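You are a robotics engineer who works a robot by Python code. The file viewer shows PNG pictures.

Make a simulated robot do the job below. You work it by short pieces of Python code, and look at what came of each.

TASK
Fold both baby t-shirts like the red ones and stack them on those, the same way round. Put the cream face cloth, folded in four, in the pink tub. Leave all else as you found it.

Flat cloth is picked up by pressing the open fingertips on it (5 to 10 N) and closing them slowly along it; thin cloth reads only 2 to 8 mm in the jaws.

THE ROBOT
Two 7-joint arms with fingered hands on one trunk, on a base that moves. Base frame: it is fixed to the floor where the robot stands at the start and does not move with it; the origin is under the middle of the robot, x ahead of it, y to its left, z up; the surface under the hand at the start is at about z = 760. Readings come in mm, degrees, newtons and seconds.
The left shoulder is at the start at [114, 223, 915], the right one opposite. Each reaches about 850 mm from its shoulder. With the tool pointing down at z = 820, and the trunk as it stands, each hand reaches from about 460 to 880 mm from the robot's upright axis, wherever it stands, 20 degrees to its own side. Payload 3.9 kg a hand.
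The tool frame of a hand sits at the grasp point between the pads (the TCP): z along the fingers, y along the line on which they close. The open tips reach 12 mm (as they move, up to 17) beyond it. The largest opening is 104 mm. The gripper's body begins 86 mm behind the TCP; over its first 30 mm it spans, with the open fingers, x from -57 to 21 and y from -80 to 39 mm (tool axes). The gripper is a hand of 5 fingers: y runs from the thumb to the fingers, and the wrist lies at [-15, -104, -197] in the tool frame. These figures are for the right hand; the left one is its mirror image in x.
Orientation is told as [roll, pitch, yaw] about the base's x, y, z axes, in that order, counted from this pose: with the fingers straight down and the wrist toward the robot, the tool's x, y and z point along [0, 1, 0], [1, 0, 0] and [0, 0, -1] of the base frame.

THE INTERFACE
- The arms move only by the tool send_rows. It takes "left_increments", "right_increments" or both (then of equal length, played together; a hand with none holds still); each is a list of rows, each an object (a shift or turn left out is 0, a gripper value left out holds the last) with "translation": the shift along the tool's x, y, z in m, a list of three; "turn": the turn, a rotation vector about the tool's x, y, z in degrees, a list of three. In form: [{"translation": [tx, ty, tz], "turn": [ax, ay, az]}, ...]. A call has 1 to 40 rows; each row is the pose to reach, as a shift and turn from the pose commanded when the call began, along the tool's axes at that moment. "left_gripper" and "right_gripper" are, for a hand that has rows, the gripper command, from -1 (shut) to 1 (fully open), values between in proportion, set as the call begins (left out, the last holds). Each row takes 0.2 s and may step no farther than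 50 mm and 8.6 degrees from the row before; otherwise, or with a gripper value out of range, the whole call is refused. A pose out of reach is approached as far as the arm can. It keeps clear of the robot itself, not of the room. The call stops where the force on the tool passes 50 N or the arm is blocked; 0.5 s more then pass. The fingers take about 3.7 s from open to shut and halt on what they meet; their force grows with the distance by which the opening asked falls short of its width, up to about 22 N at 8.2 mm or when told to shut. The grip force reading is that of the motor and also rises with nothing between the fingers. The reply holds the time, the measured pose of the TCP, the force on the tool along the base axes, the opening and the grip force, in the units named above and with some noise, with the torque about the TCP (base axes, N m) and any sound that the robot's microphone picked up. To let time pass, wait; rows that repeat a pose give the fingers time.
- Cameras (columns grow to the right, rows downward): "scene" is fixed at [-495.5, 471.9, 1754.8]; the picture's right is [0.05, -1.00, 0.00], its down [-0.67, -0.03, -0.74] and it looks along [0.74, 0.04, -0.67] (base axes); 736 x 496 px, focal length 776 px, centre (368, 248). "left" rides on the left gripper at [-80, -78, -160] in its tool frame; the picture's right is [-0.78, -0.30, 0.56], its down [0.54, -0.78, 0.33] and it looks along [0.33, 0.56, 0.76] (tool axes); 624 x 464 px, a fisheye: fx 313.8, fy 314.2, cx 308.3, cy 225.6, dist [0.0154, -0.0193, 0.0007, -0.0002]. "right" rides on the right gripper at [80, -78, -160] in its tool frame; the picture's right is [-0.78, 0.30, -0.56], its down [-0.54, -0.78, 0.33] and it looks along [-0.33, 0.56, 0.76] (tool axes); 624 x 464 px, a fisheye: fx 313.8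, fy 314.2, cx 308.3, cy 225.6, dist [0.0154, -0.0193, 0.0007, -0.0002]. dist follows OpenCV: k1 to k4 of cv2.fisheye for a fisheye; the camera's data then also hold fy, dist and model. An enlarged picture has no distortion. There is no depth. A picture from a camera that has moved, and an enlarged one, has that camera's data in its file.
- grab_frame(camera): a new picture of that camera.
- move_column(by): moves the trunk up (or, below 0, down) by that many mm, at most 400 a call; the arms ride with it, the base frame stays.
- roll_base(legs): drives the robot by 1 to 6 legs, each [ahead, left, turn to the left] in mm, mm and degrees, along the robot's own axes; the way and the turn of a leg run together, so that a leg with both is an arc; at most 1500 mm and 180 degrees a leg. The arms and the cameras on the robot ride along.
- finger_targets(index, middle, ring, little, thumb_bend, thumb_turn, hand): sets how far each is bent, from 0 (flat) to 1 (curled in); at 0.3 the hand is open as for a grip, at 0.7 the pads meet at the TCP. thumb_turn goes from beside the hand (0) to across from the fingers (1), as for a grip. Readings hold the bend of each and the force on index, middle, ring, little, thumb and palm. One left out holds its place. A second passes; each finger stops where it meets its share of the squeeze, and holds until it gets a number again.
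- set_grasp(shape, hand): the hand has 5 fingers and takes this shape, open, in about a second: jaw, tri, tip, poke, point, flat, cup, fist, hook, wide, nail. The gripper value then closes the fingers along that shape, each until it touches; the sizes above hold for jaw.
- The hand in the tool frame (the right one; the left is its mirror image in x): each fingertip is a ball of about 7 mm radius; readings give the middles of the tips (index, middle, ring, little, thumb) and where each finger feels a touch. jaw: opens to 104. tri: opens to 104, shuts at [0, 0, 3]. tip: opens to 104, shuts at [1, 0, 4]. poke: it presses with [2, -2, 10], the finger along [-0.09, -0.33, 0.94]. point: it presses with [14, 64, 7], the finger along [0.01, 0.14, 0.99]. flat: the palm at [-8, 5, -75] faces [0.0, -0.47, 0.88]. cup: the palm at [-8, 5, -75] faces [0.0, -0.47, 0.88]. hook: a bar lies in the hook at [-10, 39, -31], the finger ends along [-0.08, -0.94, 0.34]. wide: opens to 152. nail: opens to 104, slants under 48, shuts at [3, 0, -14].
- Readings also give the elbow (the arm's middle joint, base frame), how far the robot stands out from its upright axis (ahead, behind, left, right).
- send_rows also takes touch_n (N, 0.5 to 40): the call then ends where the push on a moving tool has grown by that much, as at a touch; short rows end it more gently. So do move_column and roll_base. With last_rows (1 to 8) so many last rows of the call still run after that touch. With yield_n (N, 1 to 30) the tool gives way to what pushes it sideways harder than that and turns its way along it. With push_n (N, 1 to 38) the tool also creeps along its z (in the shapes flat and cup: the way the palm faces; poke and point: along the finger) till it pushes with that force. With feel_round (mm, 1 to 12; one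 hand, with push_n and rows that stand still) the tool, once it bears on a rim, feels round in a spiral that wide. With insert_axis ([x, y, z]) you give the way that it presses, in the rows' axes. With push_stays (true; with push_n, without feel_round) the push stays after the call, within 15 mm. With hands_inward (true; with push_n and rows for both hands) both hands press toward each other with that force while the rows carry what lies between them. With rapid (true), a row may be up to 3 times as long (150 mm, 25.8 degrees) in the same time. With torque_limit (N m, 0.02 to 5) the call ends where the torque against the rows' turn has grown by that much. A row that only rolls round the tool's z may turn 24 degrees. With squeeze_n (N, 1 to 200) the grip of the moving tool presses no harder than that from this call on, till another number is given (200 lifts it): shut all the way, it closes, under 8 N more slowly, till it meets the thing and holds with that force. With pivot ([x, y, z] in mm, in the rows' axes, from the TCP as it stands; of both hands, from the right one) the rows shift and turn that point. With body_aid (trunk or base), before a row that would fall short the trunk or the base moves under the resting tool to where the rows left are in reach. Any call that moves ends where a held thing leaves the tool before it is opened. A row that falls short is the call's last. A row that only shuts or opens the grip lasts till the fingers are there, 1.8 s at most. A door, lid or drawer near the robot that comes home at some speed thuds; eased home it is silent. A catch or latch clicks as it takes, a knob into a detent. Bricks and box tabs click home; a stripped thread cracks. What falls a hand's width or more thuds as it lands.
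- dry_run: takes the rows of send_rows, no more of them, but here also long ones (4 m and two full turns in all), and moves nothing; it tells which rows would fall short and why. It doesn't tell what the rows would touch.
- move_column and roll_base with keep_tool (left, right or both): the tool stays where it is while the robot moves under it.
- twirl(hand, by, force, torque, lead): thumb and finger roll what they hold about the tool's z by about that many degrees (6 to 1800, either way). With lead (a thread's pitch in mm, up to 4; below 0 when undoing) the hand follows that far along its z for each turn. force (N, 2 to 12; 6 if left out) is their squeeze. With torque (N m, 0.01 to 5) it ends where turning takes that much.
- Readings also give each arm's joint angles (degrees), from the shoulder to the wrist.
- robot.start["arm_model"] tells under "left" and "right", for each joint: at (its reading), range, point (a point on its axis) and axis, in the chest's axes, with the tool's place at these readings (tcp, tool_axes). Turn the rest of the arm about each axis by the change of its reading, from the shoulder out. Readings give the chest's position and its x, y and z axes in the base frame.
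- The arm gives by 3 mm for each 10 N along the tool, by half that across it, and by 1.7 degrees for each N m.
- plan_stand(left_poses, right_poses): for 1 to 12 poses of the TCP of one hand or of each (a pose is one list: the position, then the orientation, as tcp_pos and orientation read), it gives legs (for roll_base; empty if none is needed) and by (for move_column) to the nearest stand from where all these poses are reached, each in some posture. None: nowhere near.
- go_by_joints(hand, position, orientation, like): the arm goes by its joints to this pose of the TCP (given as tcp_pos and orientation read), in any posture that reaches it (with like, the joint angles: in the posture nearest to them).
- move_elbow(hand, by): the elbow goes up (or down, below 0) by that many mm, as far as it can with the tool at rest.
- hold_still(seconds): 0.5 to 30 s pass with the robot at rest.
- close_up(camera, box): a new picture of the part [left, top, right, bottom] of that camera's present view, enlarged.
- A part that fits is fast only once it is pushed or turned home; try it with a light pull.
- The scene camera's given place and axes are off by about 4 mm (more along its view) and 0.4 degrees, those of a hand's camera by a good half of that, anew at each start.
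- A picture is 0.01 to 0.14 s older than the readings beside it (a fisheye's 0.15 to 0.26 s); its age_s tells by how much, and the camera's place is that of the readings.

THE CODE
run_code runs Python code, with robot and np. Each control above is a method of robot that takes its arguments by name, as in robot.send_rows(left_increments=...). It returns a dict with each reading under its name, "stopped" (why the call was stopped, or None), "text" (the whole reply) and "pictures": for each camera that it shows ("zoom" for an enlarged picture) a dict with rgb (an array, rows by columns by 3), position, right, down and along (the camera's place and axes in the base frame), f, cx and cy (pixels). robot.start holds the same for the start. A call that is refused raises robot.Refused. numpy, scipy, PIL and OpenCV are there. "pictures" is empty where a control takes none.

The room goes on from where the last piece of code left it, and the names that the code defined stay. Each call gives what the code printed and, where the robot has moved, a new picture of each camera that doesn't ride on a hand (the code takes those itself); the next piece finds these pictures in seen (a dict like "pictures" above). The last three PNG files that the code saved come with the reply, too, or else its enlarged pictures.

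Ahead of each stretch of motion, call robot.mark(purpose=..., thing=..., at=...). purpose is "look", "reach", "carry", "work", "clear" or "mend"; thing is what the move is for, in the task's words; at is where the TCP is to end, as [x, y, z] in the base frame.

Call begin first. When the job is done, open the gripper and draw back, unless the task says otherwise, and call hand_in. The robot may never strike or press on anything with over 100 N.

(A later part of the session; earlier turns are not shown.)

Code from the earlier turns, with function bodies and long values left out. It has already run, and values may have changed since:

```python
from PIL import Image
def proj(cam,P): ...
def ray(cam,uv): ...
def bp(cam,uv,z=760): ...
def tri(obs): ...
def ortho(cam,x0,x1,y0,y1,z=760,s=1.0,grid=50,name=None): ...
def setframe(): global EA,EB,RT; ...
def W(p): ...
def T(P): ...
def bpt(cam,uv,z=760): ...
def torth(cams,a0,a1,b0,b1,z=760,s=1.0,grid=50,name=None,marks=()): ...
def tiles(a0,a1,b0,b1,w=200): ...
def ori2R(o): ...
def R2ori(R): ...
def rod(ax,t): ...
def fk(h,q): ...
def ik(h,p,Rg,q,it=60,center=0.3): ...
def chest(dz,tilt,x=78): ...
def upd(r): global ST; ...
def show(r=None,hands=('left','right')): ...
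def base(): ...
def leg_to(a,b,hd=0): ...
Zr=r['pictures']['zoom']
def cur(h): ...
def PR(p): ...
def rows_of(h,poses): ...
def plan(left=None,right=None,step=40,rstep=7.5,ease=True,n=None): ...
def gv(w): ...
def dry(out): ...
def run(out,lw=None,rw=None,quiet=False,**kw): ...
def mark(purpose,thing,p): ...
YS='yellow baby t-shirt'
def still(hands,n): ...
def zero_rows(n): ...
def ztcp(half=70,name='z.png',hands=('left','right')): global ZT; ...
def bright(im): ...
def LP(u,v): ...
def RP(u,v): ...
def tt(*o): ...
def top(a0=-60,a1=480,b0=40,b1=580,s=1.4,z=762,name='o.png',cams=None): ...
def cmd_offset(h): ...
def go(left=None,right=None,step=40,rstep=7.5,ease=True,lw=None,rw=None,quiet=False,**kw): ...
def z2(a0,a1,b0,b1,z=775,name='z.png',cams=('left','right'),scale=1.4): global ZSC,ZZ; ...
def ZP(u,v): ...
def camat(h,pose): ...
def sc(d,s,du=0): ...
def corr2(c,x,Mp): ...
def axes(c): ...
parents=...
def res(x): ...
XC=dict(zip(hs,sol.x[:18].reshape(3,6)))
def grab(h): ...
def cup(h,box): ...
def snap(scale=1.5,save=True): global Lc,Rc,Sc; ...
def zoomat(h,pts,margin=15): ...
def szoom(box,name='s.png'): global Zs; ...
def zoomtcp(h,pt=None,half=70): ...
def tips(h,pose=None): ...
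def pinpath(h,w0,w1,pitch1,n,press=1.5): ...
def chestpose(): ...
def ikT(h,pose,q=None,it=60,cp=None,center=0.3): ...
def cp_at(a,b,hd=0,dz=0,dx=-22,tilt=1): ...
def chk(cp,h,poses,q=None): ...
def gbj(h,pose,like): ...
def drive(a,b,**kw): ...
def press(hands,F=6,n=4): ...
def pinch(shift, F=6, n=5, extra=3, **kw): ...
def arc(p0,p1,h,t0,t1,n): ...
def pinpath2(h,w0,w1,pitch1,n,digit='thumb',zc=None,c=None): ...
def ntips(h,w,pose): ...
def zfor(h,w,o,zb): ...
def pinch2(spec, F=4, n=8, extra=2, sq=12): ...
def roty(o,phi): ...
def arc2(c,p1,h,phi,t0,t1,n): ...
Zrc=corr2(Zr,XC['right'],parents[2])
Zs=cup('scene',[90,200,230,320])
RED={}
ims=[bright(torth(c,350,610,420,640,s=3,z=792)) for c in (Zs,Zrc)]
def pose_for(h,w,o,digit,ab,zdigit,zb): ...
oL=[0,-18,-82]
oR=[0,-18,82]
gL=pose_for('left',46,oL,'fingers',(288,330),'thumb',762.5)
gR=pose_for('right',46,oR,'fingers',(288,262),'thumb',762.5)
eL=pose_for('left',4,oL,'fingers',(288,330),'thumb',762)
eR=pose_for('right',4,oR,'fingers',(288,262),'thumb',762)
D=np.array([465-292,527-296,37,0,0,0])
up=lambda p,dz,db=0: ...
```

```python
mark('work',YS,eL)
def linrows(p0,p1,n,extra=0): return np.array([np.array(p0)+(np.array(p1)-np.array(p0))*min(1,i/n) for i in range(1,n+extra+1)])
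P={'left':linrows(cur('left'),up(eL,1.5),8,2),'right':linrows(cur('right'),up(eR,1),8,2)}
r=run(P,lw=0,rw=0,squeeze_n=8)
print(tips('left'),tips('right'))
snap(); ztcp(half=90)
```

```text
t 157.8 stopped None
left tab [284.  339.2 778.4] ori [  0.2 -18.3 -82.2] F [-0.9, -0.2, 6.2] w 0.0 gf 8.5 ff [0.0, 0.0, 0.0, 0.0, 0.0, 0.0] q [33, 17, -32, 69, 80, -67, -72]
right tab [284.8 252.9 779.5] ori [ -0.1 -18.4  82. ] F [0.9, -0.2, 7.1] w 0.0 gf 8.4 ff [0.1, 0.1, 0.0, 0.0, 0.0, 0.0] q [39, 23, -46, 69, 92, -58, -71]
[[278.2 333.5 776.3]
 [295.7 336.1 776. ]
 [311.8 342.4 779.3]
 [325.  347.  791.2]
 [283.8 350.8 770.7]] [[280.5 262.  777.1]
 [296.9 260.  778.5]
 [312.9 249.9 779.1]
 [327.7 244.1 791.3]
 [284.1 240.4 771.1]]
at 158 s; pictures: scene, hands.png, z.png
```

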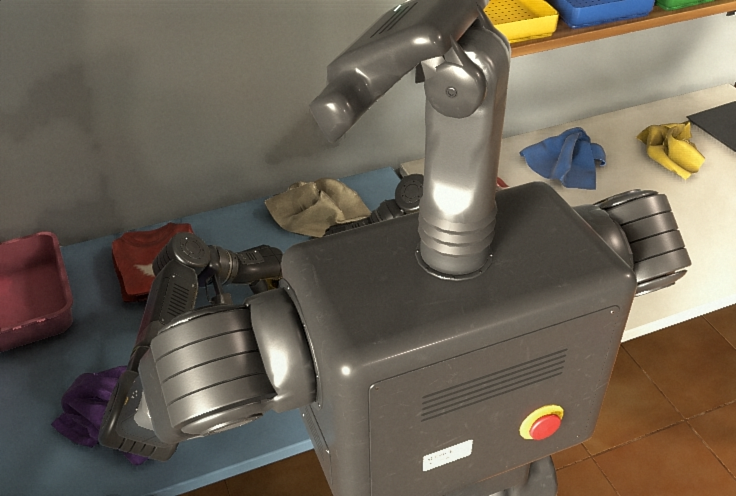

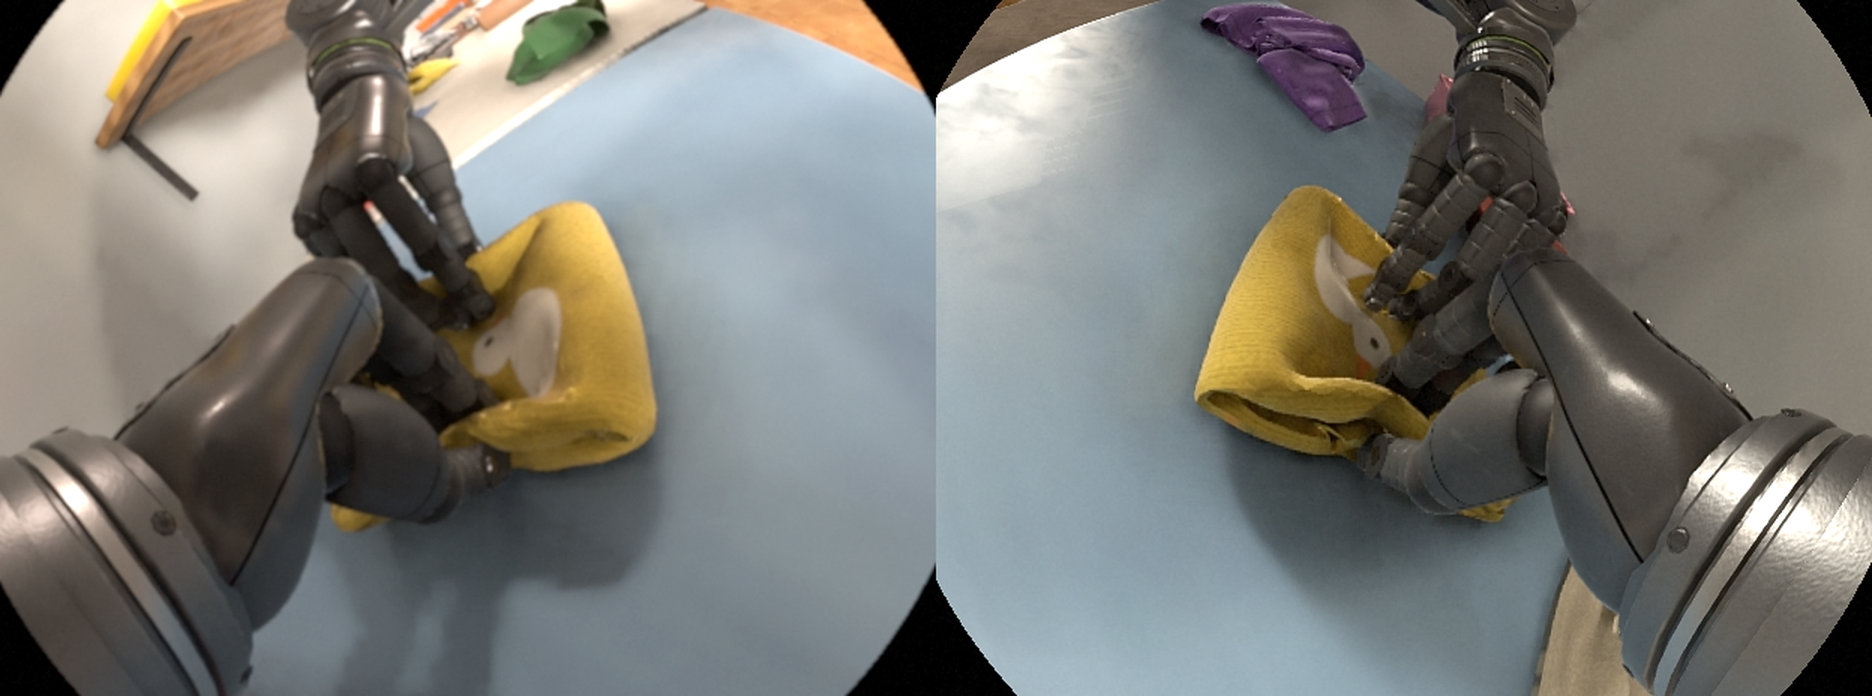

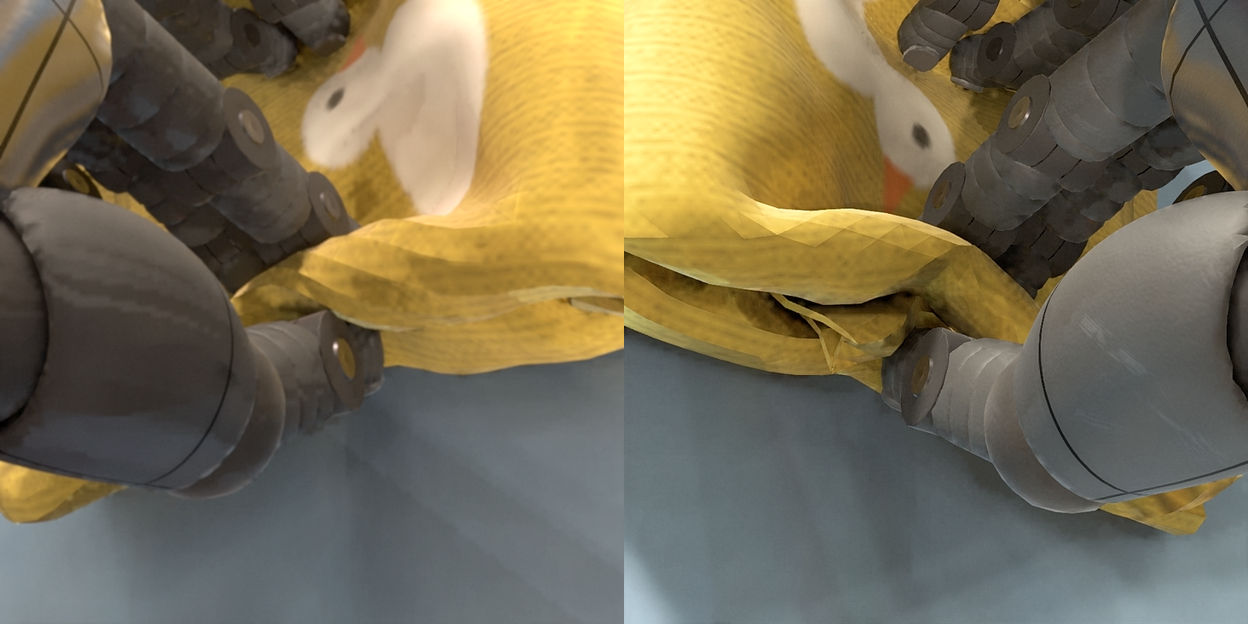

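```python
mark('carry',YS,[457,570,815])
r=go(left=[up(cur('left'),42)],right=[up(cur('right'),41)],step=10)
snap(); ztcp(half=120)
```

```text
t 159.4 stopped None
left tab [284.2 339.3 817.3] ori [  0.1 -18.1 -82.1] F [-0.4, -0.9, 0.2] w 0.0 gf 7.9 ff [0.0, 0.0, 0.0, 0.1, 0.0, 0.0] q [34, 18, -31, 76, 79, -69, -65]
right tab [284.7 252.9 816.3] ori [  0.1 -18.1  81.9] F [0.0, 0.3, -0.4] w 0.0 gf 8.0 ff [0.1, 0.0, 0.0, 0.1, 0.1, 0.1] q [40, 25, -46, 75, 91, -59, -64]
at 160 s; pictures: scene, hands.png, z.png
```

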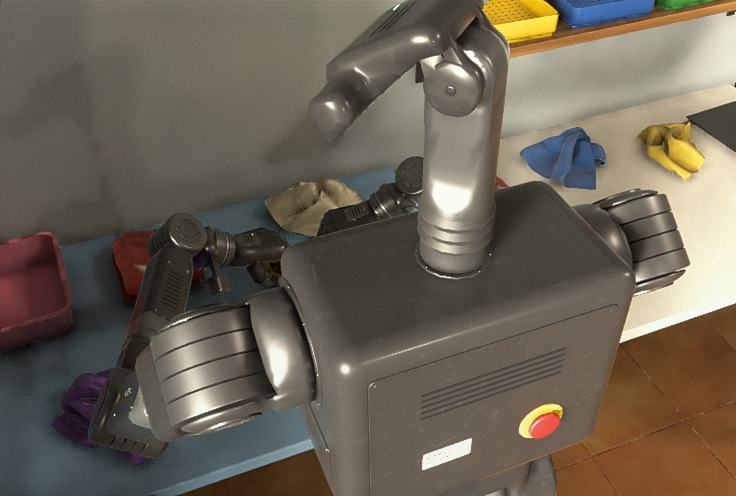

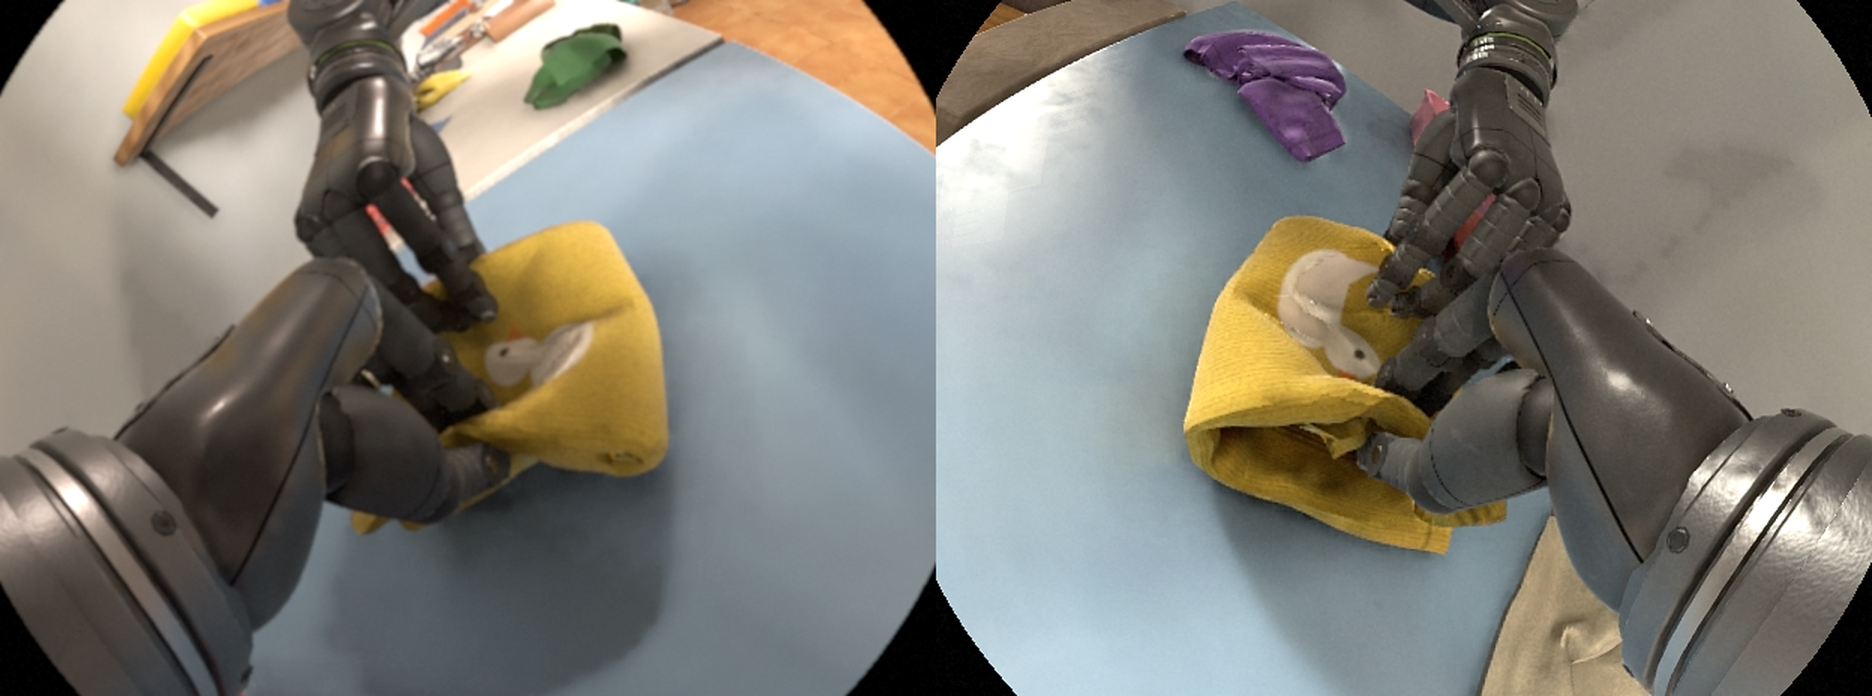

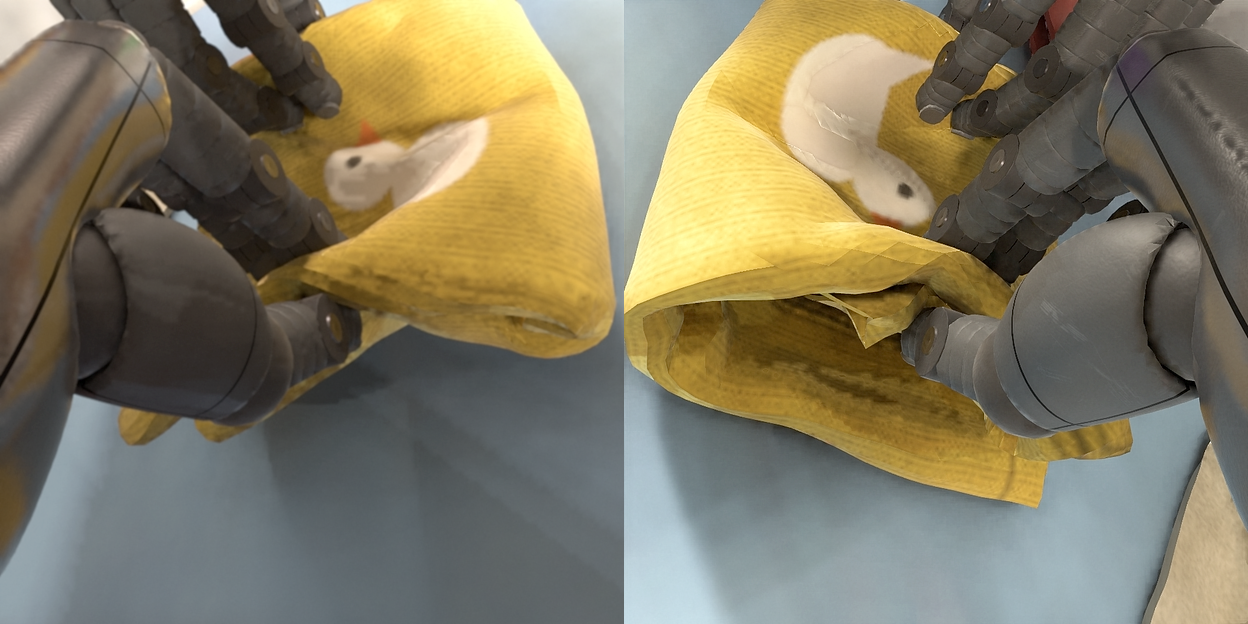

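```python
r=go(left=[up(cur('left'),55,22)],right=[up(cur('right'),58,16)],step=12)
snap(); ztcp(half=130)
```

```text
t 162.0 stopped None
left tab [284.2 360.2 872.3] ori [  0.1 -18.2 -82.1] F [-0.3, -0.9, 0.0] w 0.0 gf 8.5 ff [0.0, 0.0, 0.0, 0.0, 0.0, 0.0] q [36, 22, -29, 83, 81, -74, -58]
right tab [284.4 269.7 874.4] ori [  0.1 -18.1  81.9] F [-0.1, 0.4, -0.2] w 0.0 gf 8.2 ff [0.0, 0.1, 0.0, 0.0, 0.0, 0.1] q [44, 26, -46, 82, 88, -61, -54]
at 162 s; pictures: scene, hands.png, z.png
```

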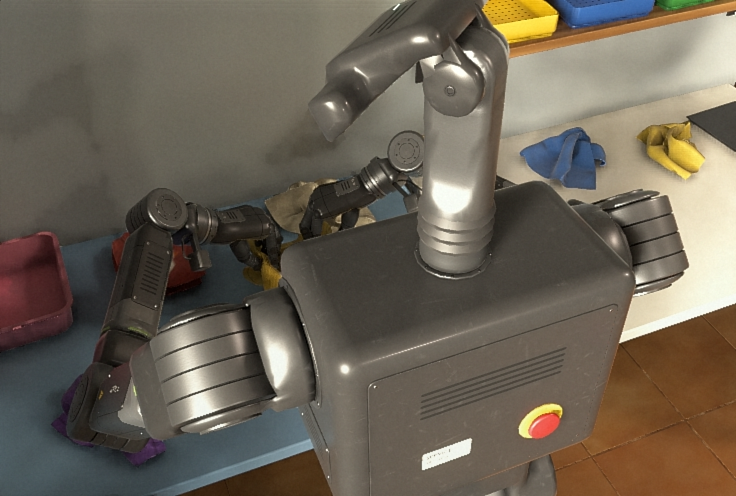

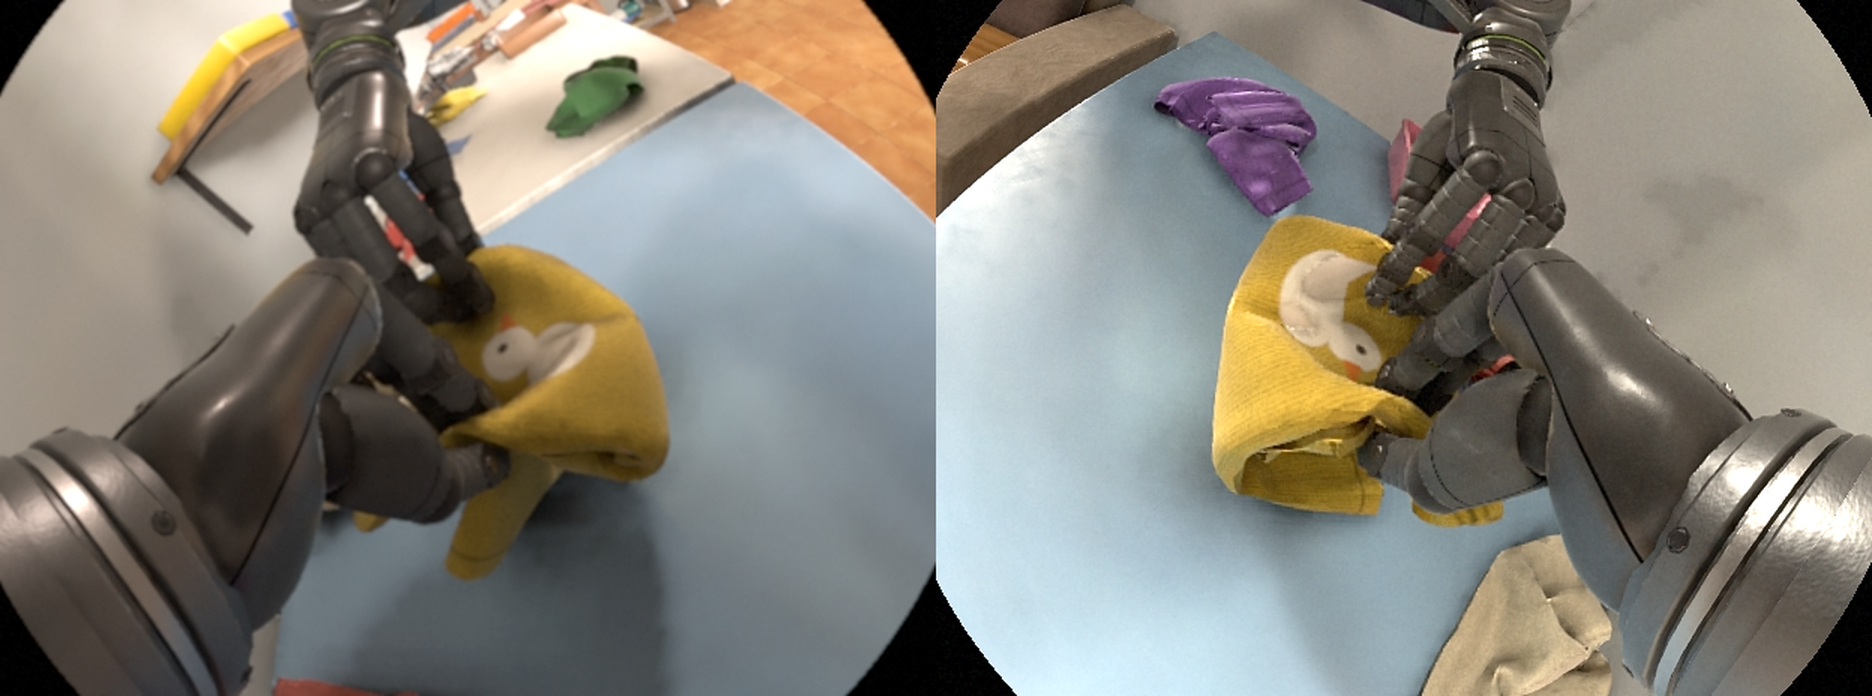

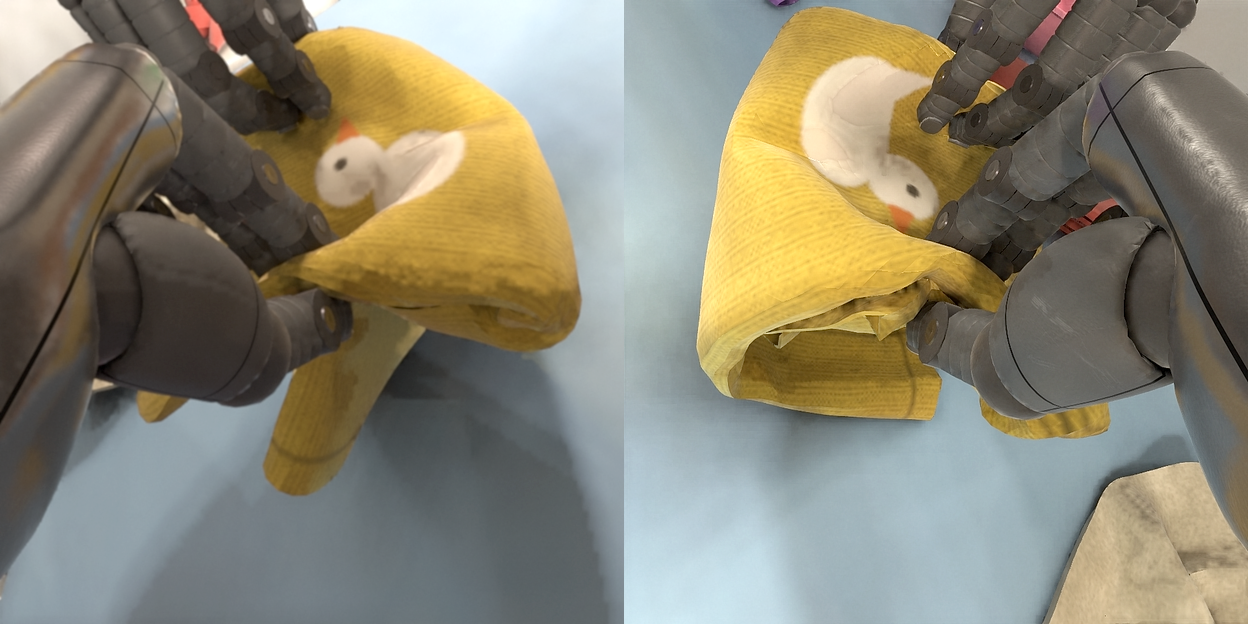

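```python
def along(c,uv,zs): return [bpt(c,uv,z).round().tolist() for z in zs]
print('hemL',along(ZT['left'],(295,492),(790,800,815,830,845)))
print('hemR',along(ZT['right'],(935-624,418),(762,775,790,800,815)))
print('hemR-up',along(ZT['right'],(940-624,372),(762,775,790,800,815)))
print('foldR',along(ZT['right'],(730-624,395),(800,815,830,845)))
print('foldL',along(ZT['left'],(570,335),(830,845,860,875)))
print('shR',along(ZT['right'],(1108-624,432),(830,845,860,875)))
print('shL',along(ZT['left'],(145,420),(830,845,860,875)))
print(tips('left'),tips('right'))
szoom([200,200,320,310])
tt((ZT['left'],(340,165)),(ZT['right'],(912-624,191)))
```

```text
hemL [[353.0, 391.0, 790.0], [345.0, 394.0, 800.0], [333.0, 400.0, 815.0], [322.0, 405.0, 830.0], [310.0, 411.0, 845.0]]
hemR [[363.0, 288.0, 762.0], [354.0, 281.0, 775.0], [343.0, 273.0, 790.0], [336.0, 267.0, 800.0], [325.0, 259.0, 815.0]]
hemR-up [[366.0, 312.0, 762.0], [356.0, 304.0, 775.0], [345.0, 294.0, 790.0], [338.0, 288.0, 800.0], [327.0, 278.0, 815.0]]
foldR [[253.0, 252.0, 800.0], [248.0, 245.0, 815.0], [244.0, 238.0, 830.0], [239.0, 231.0, 845.0]]
foldL [[224.0, 383.0, 830.0], [221.0, 390.0, 845.0], [218.0, 398.0, 860.0], [214.0, 405.0, 875.0]]
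shR [[407.0, 270.0, 830.0], [388.0, 260.0, 845.0], [369.0, 251.0, 860.0], [350.0, 241.0, 875.0]]
shL [[404.0, 363.0, 830.0], [385.0, 372.0, 845.0], [366.0, 381.0, 860.0], [347.0, 391.0, 875.0]]
[[278.1 355.4 869. ]
 [296.9 357.6 868.2]
 [312.  363.5 873.2]
 [325.3 368.  885.1]
 [284.  371.8 864.6]] [[280.  278.8 872. ]
 [296.5 275.7 871.8]
 [311.8 266.6 874. ]
 [327.3 260.9 886.1]
 [283.5 258.8 866.7]]
[276. 311. 863.] [1.2 1.2]
at 162 s; pictures: s.png
```

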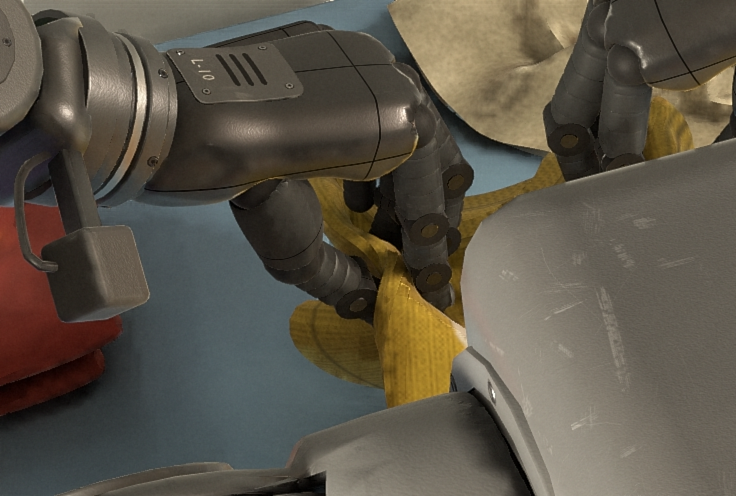

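```python
def drive(a,b,hd=None,**kw):
    c=base(); turn=0 if hd is None else hd-c[2]; th=np.radians(c[2]+turn/2); d=np.array([a-c[0],b-c[1]])
    k=1 if abs(turn)<1e-3 else np.radians(turn/2)/np.sin(np.radians(turn/2))
    r=robot.roll_base(legs=[[float(k*(d[0]*np.cos(th)+d[1]*np.sin(th))),float(k*(-d[0]*np.sin(th)+d[1]*np.cos(th))),float(turn)]],**kw); show(r); print('base',base().round(1)); return r
mark('carry',YS,[457,570,815])
r=go(left=[up(cur('left'),58,30)],right=[up(cur('right'),58,30)],step=15)
drive(-95,328,3)
snap()
```

```text
t 163.6 stopped None
left tab [284.3 390.6 930.4] ori [  0.1 -18.2 -82.1] F [-0.3, -1.2, -0.1] w 0.0 gf 8.2 ff [0.1, 0.0, 0.0, 0.0, 0.0, 0.0] q [40, 27, -27, 88, 85, -78, -53]
right tab [283.9 299.8 931.9] ori [  0.1 -18.1  81.8] F [0.0, 0.3, -0.3] w 0.0 gf 7.6 ff [0.0, 0.1, 0.0, 0.1, 0.0, 0.1] q [50, 24, -48, 87, 86, -63, -43]
t 165.7 stopped None
left tab [391.2 445.7 930.9] ori [  0.1 -17.9 -79.2] F [-0.1, -1.1, 0.2] w 0.0 gf 7.9 ff [0.1, 0.1, 0.1, 0.1, 0.0, 0.1] q [40, 27, -28, 88, 85, -78, -53]
right tab [395.7 355.3 932.8] ori [ -0.3 -17.9  85. ] F [-0.1, 0.2, -0.4] w 0.0 gf 7.4 ff [0.0, 0.0, 0.0, 0.1, 0.0, 0.0] q [50, 24, -48, 87, 86, -63, -43]
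base [-91.8 328.5   2.7]
at 166 s; pictures: scene, hands.png
```

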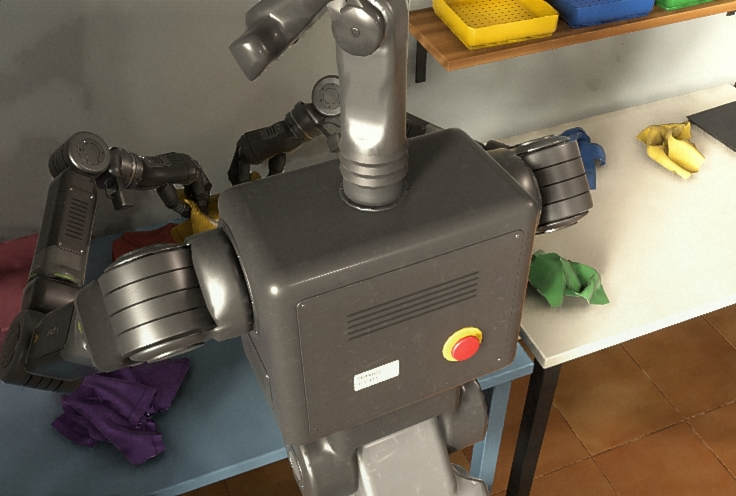

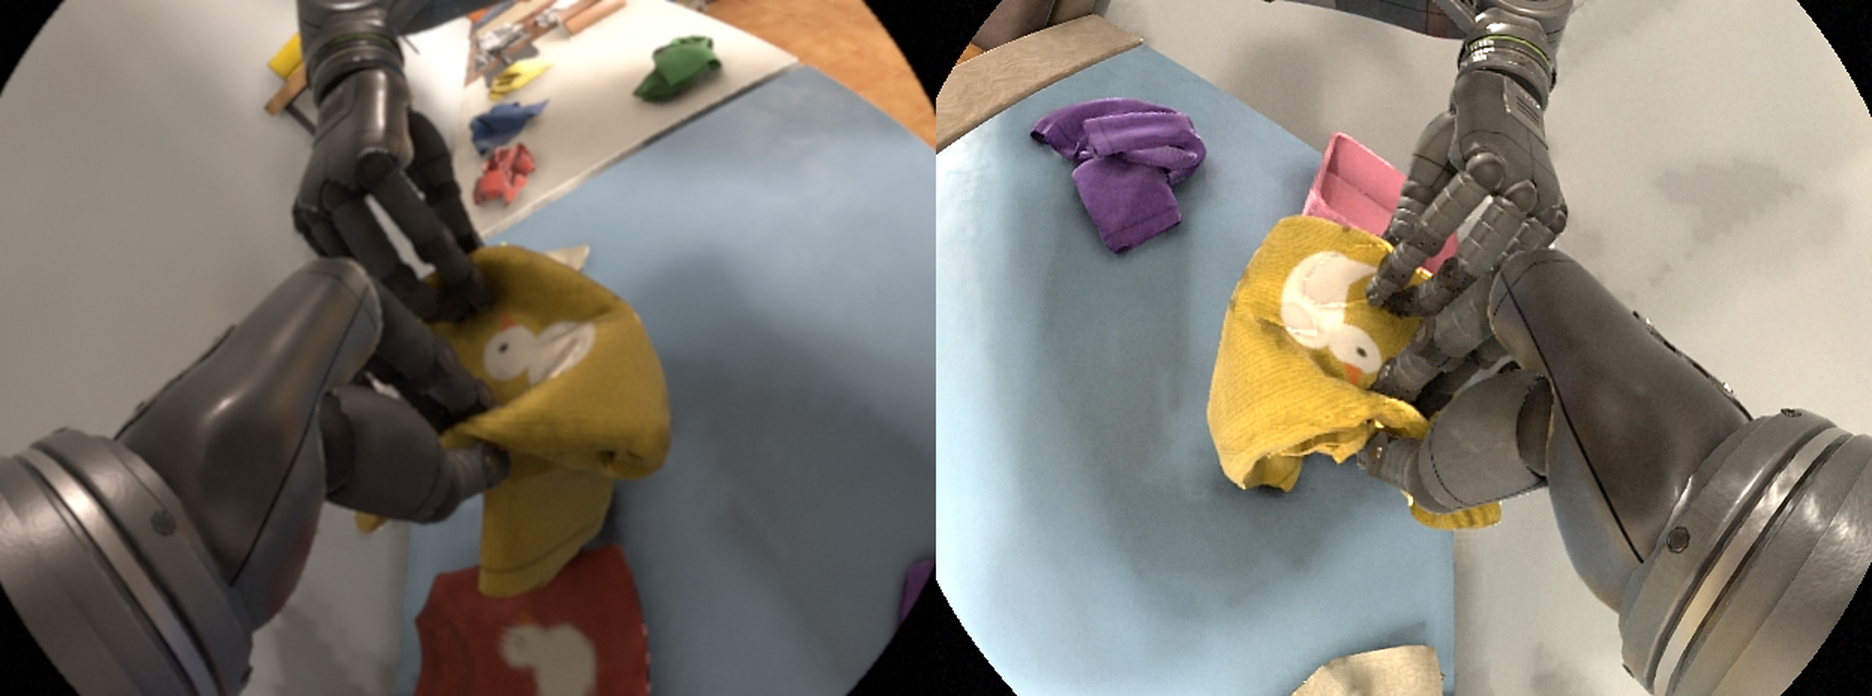

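```python
ZT={'left':cup('left',[240,220,460,440]),'right':cup('right',[130,150,350,370])}
Image.fromarray(np.concatenate([bright(z['rgb']) for z in ZT.values()],1)).resize((1747,874),Image.LANCZOS).save('z.png'); ZZ=list(ZT.values()); ZSC=1.4
szoom([140,170,260,260])
print('hemL',along(*LP(482,595),(830,845,860,875,890)))
print('hemR?',along(*LP(603,520),(790,805,820,835,850)))
print('hemR',along(*RP(1290,488),(790,805,820,835,850)))
```

```text
hemL [[461.0, 486.0, 830.0], [450.0, 490.0, 845.0], [439.0, 494.0, 860.0], [428.0, 499.0, 875.0], [416.0, 503.0, 890.0]]
hemR? [[397.0, 440.0, 790.0], [391.0, 446.0, 805.0], [385.0, 452.0, 820.0], [379.0, 458.0, 835.0], [373.0, 464.0, 850.0]]
hemR [[421.0, 386.0, 790.0], [415.0, 378.0, 805.0], [408.0, 370.0, 820.0], [402.0, 362.0, 835.0], [396.0, 354.0, 850.0]]
at 167 s; pictures: z.png, s.png
```

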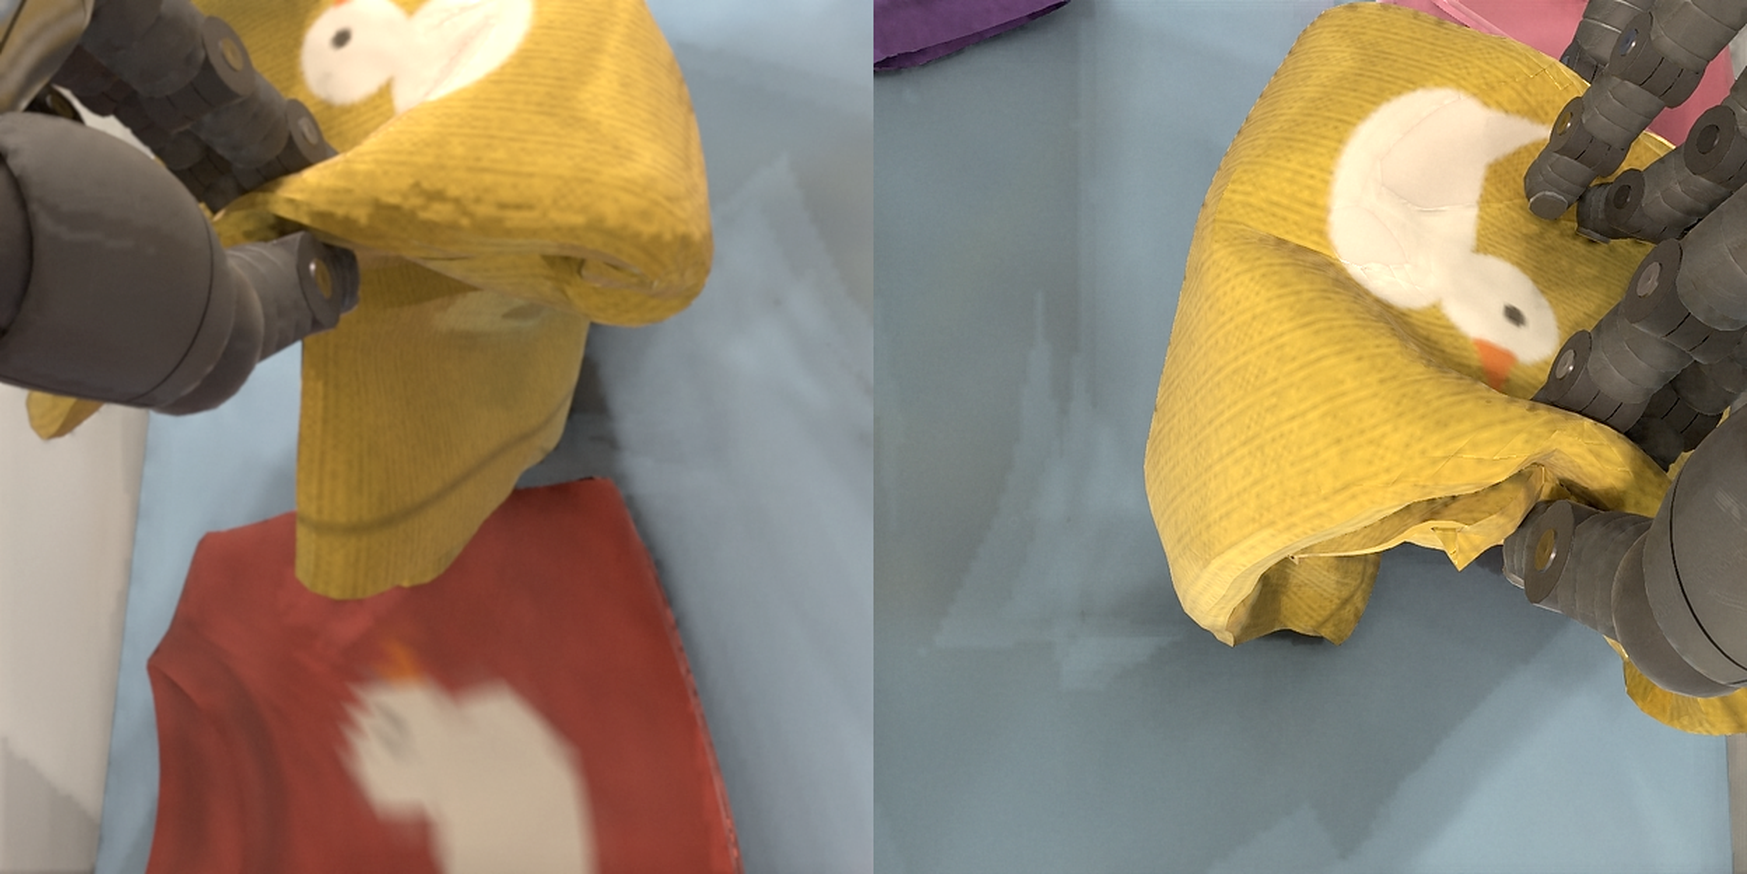

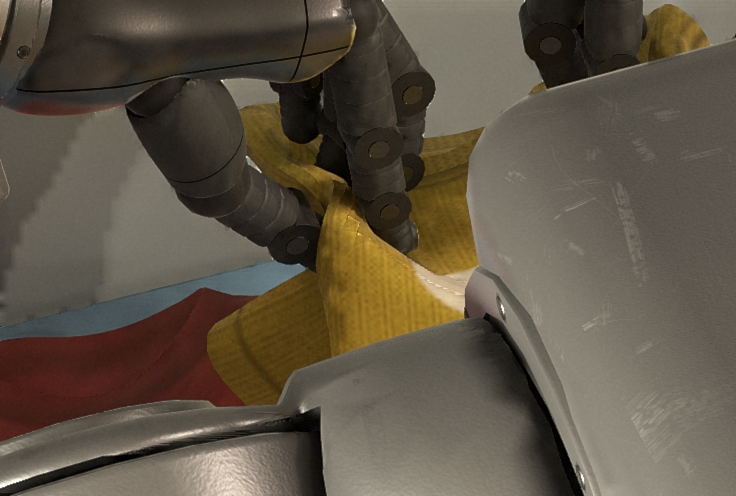

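```python
oL=[0,-18,-82]; oR=[0,-18,82]
def both(a,b,z,dzl=0): return [a,b+91,z+dzl]+oL,[a,b,z]+oR
pts=[both(440,385,968),both(500,430,968),both(500,432,945)]
r=go(left=[p[0] for p in pts],right=[p[1] for p in pts],step=15)
snap(); ZT={'left':cup('left',[240,220,460,440]),'right':cup('right',[130,150,350,370])}
Image.fromarray(np.concatenate([bright(z['rgb']) for z in ZT.values()],1)).resize((1747,874),Image.LANCZOS).save('z.png'); ZZ=list(ZT.values()); ZSC=1.4
```

```text
t 171.3 stopped None
left tab [500.3 522.7 944.9] ori [  0.1 -18.  -82. ] F [-0.2, -1.1, 0.3] w 0.0 gf 7.2 ff [0.0, 0.1, 0.1, 0.0, 0.0, 0.1] q [63, 20, -28, 41, 88, -89, -80]
right tab [500.8 431.3 944.7] ori [  0.1 -17.7  82.1] F [-0.2, 0.3, -0.3] w 0.0 gf 8.3 ff [0.0, 0.0, 0.1, 0.0, 0.0, 0.1] q [65, 3, -47, 48, 86, -63, -56]
at 172 s; pictures: scene, hands.png, z.png
```

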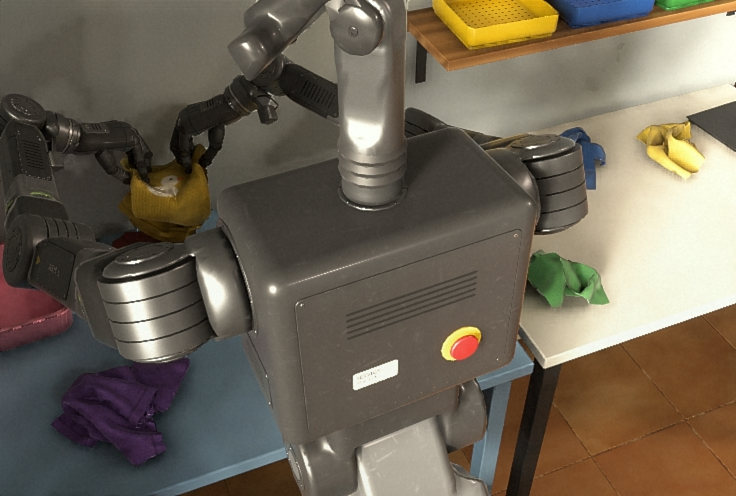

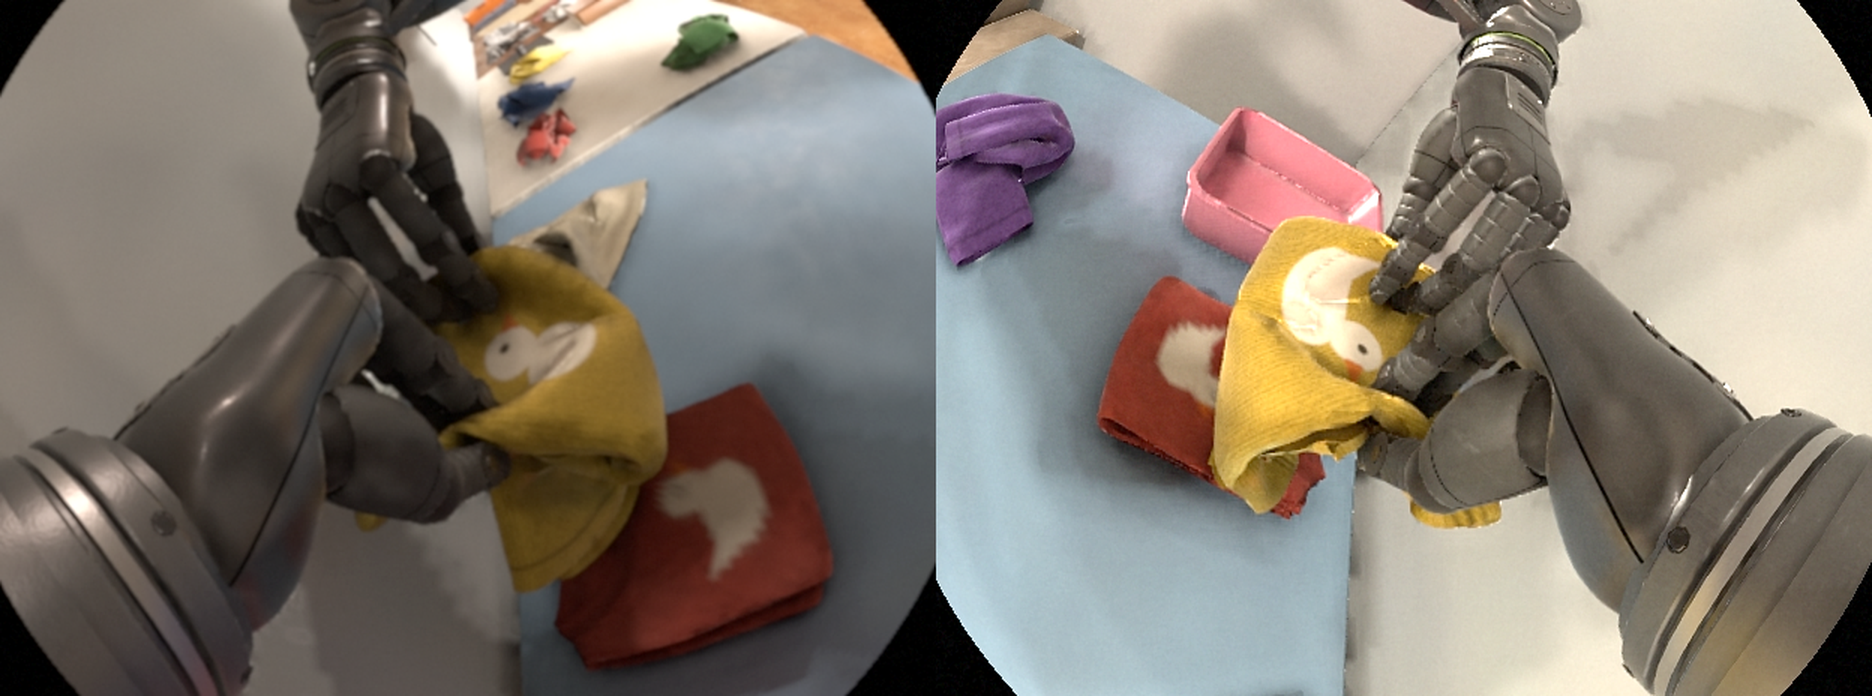

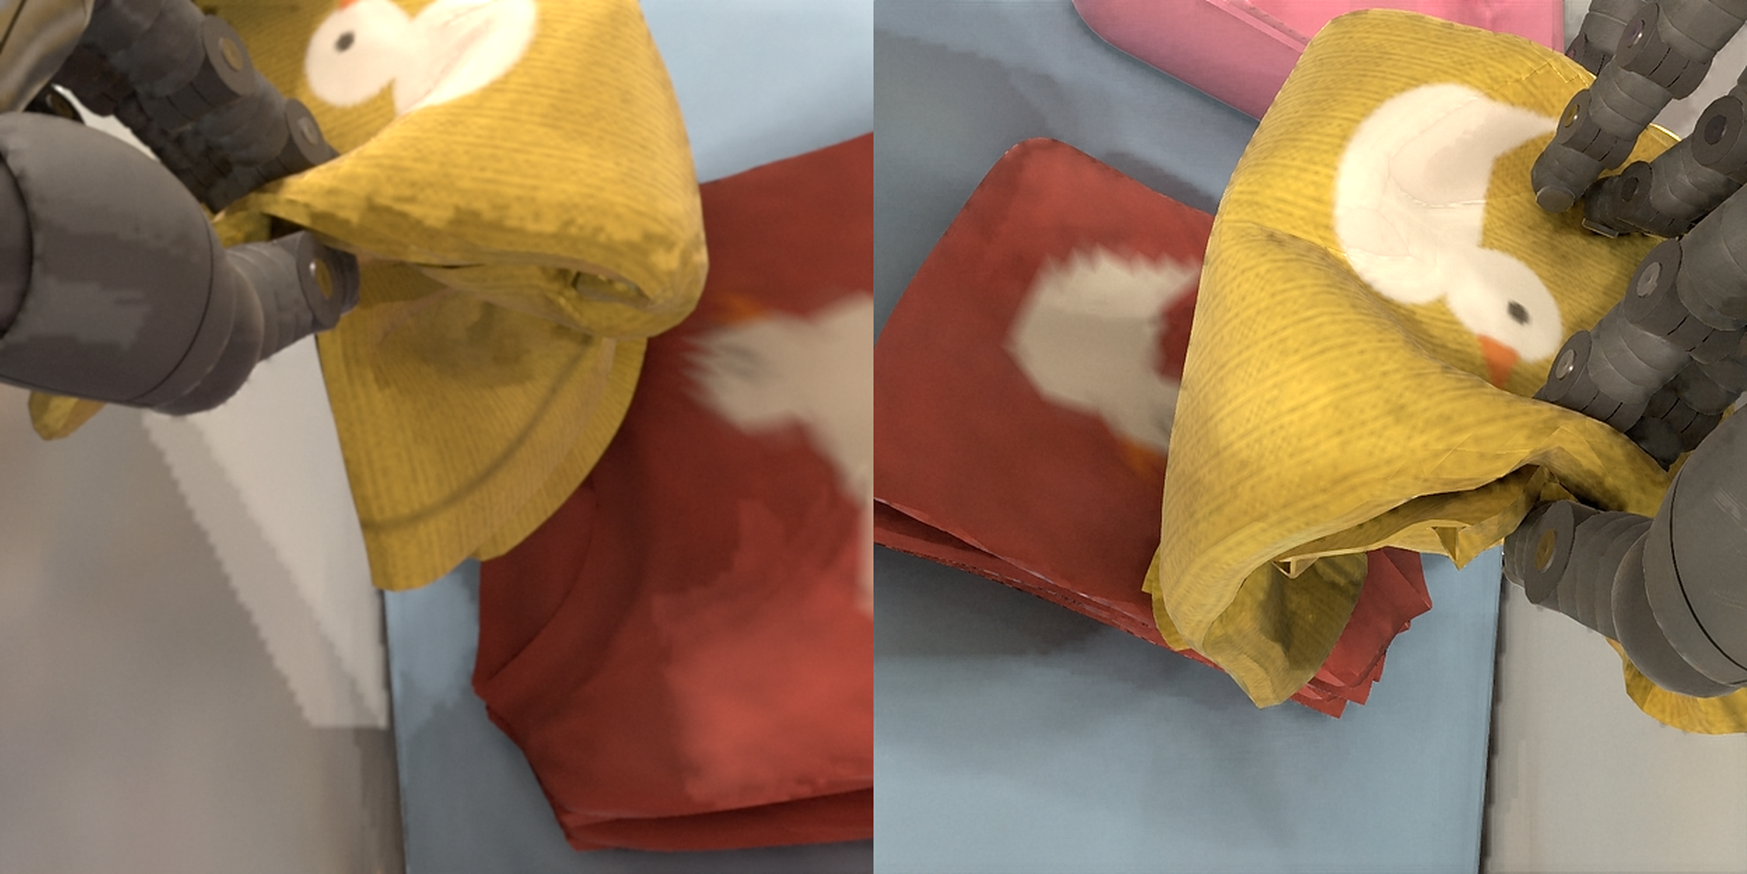

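```python
szoom([100,140,250,260])
for uv in [(1145,580),(1270,702),(1368,560)]: print(uv,along(*ZP(*uv),(797,815,835,860,890)))
for uv in [(645,340),(490,560),(385,590)]: print(uv,along(*ZP(*uv),(797,815,835,860,890)))
```

```text
(1145, 580) [[469.0, 461.0, 797.0], [465.0, 452.0, 815.0], [460.0, 441.0, 835.0], [455.0, 429.0, 860.0], [448.0, 413.0, 890.0]]
(1270, 702) [[510.0, 439.0, 797.0], [504.0, 432.0, 815.0], [496.0, 423.0, 835.0], [487.0, 412.0, 860.0], [476.0, 399.0, 890.0]]
(1368, 560) [[531.0, 490.0, 797.0], [523.0, 479.0, 815.0], [514.0, 467.0, 835.0], [503.0, 451.0, 860.0], [490.0, 433.0, 890.0]]
(645, 340) [[480.0, 499.0, 797.0], [475.0, 507.0, 815.0], [470.0, 517.0, 835.0], [463.0, 529.0, 860.0], [454.0, 543.0, 890.0]]
(490, 560) [[541.0, 547.0, 797.0], [532.0, 552.0, 815.0], [522.0, 558.0, 835.0], [509.0, 566.0, 860.0], [494.0, 575.0, 890.0]]
(385, 590) [[577.0, 549.0, 797.0], [565.0, 554.0, 815.0], [553.0, 560.0, 835.0], [537.0, 568.0, 860.0], [518.0, 576.0, 890.0]]
at 172 s; pictures: s.png
```

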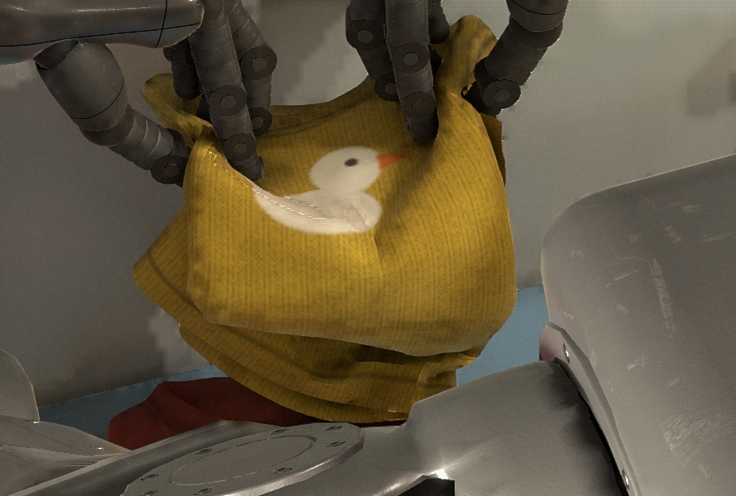

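```python
mark('mend',YS,[250,421,790])
pts=[both(492,425,1010),both(420,295,1010)]
r=go(left=[p[0] for p in pts],right=[p[1] for p in pts],step=18)
snap(); ZT={'left':cup('left',[240,220,460,440]),'right':cup('right',[130,150,350,370])}
Image.fromarray(np.concatenate([bright(z['rgb']) for z in ZT.values()],1)).resize((1747,874),Image.LANCZOS).save('z.png'); ZZ=list(ZT.values()); ZSC=1.4
szoom([150,110,310,240])
```

```text
t 176.7 stopped None
left tab [ 420.6  386.2 1010.6] ori [  0.1 -18.  -82. ] F [-0.3, -1.1, 0.2] w 0.0 gf 8.1 ff [0.1, 0.0, 0.0, 0.0, 0.0, 0.0] q [54, 19, -31, 82, 84, -83, -46]
right tab [ 419.2  295.4 1009.5] ori [  0.1 -18.2  82.1] F [-0.1, 0.3, -0.3] w 0.0 gf 8.1 ff [0.1, 0.0, 0.0, 0.0, 0.1, 0.0] q [56, 30, -42, 88, 91, -71, -40]
at 177 s; pictures: scene, hands.png, z.png, s.png
```

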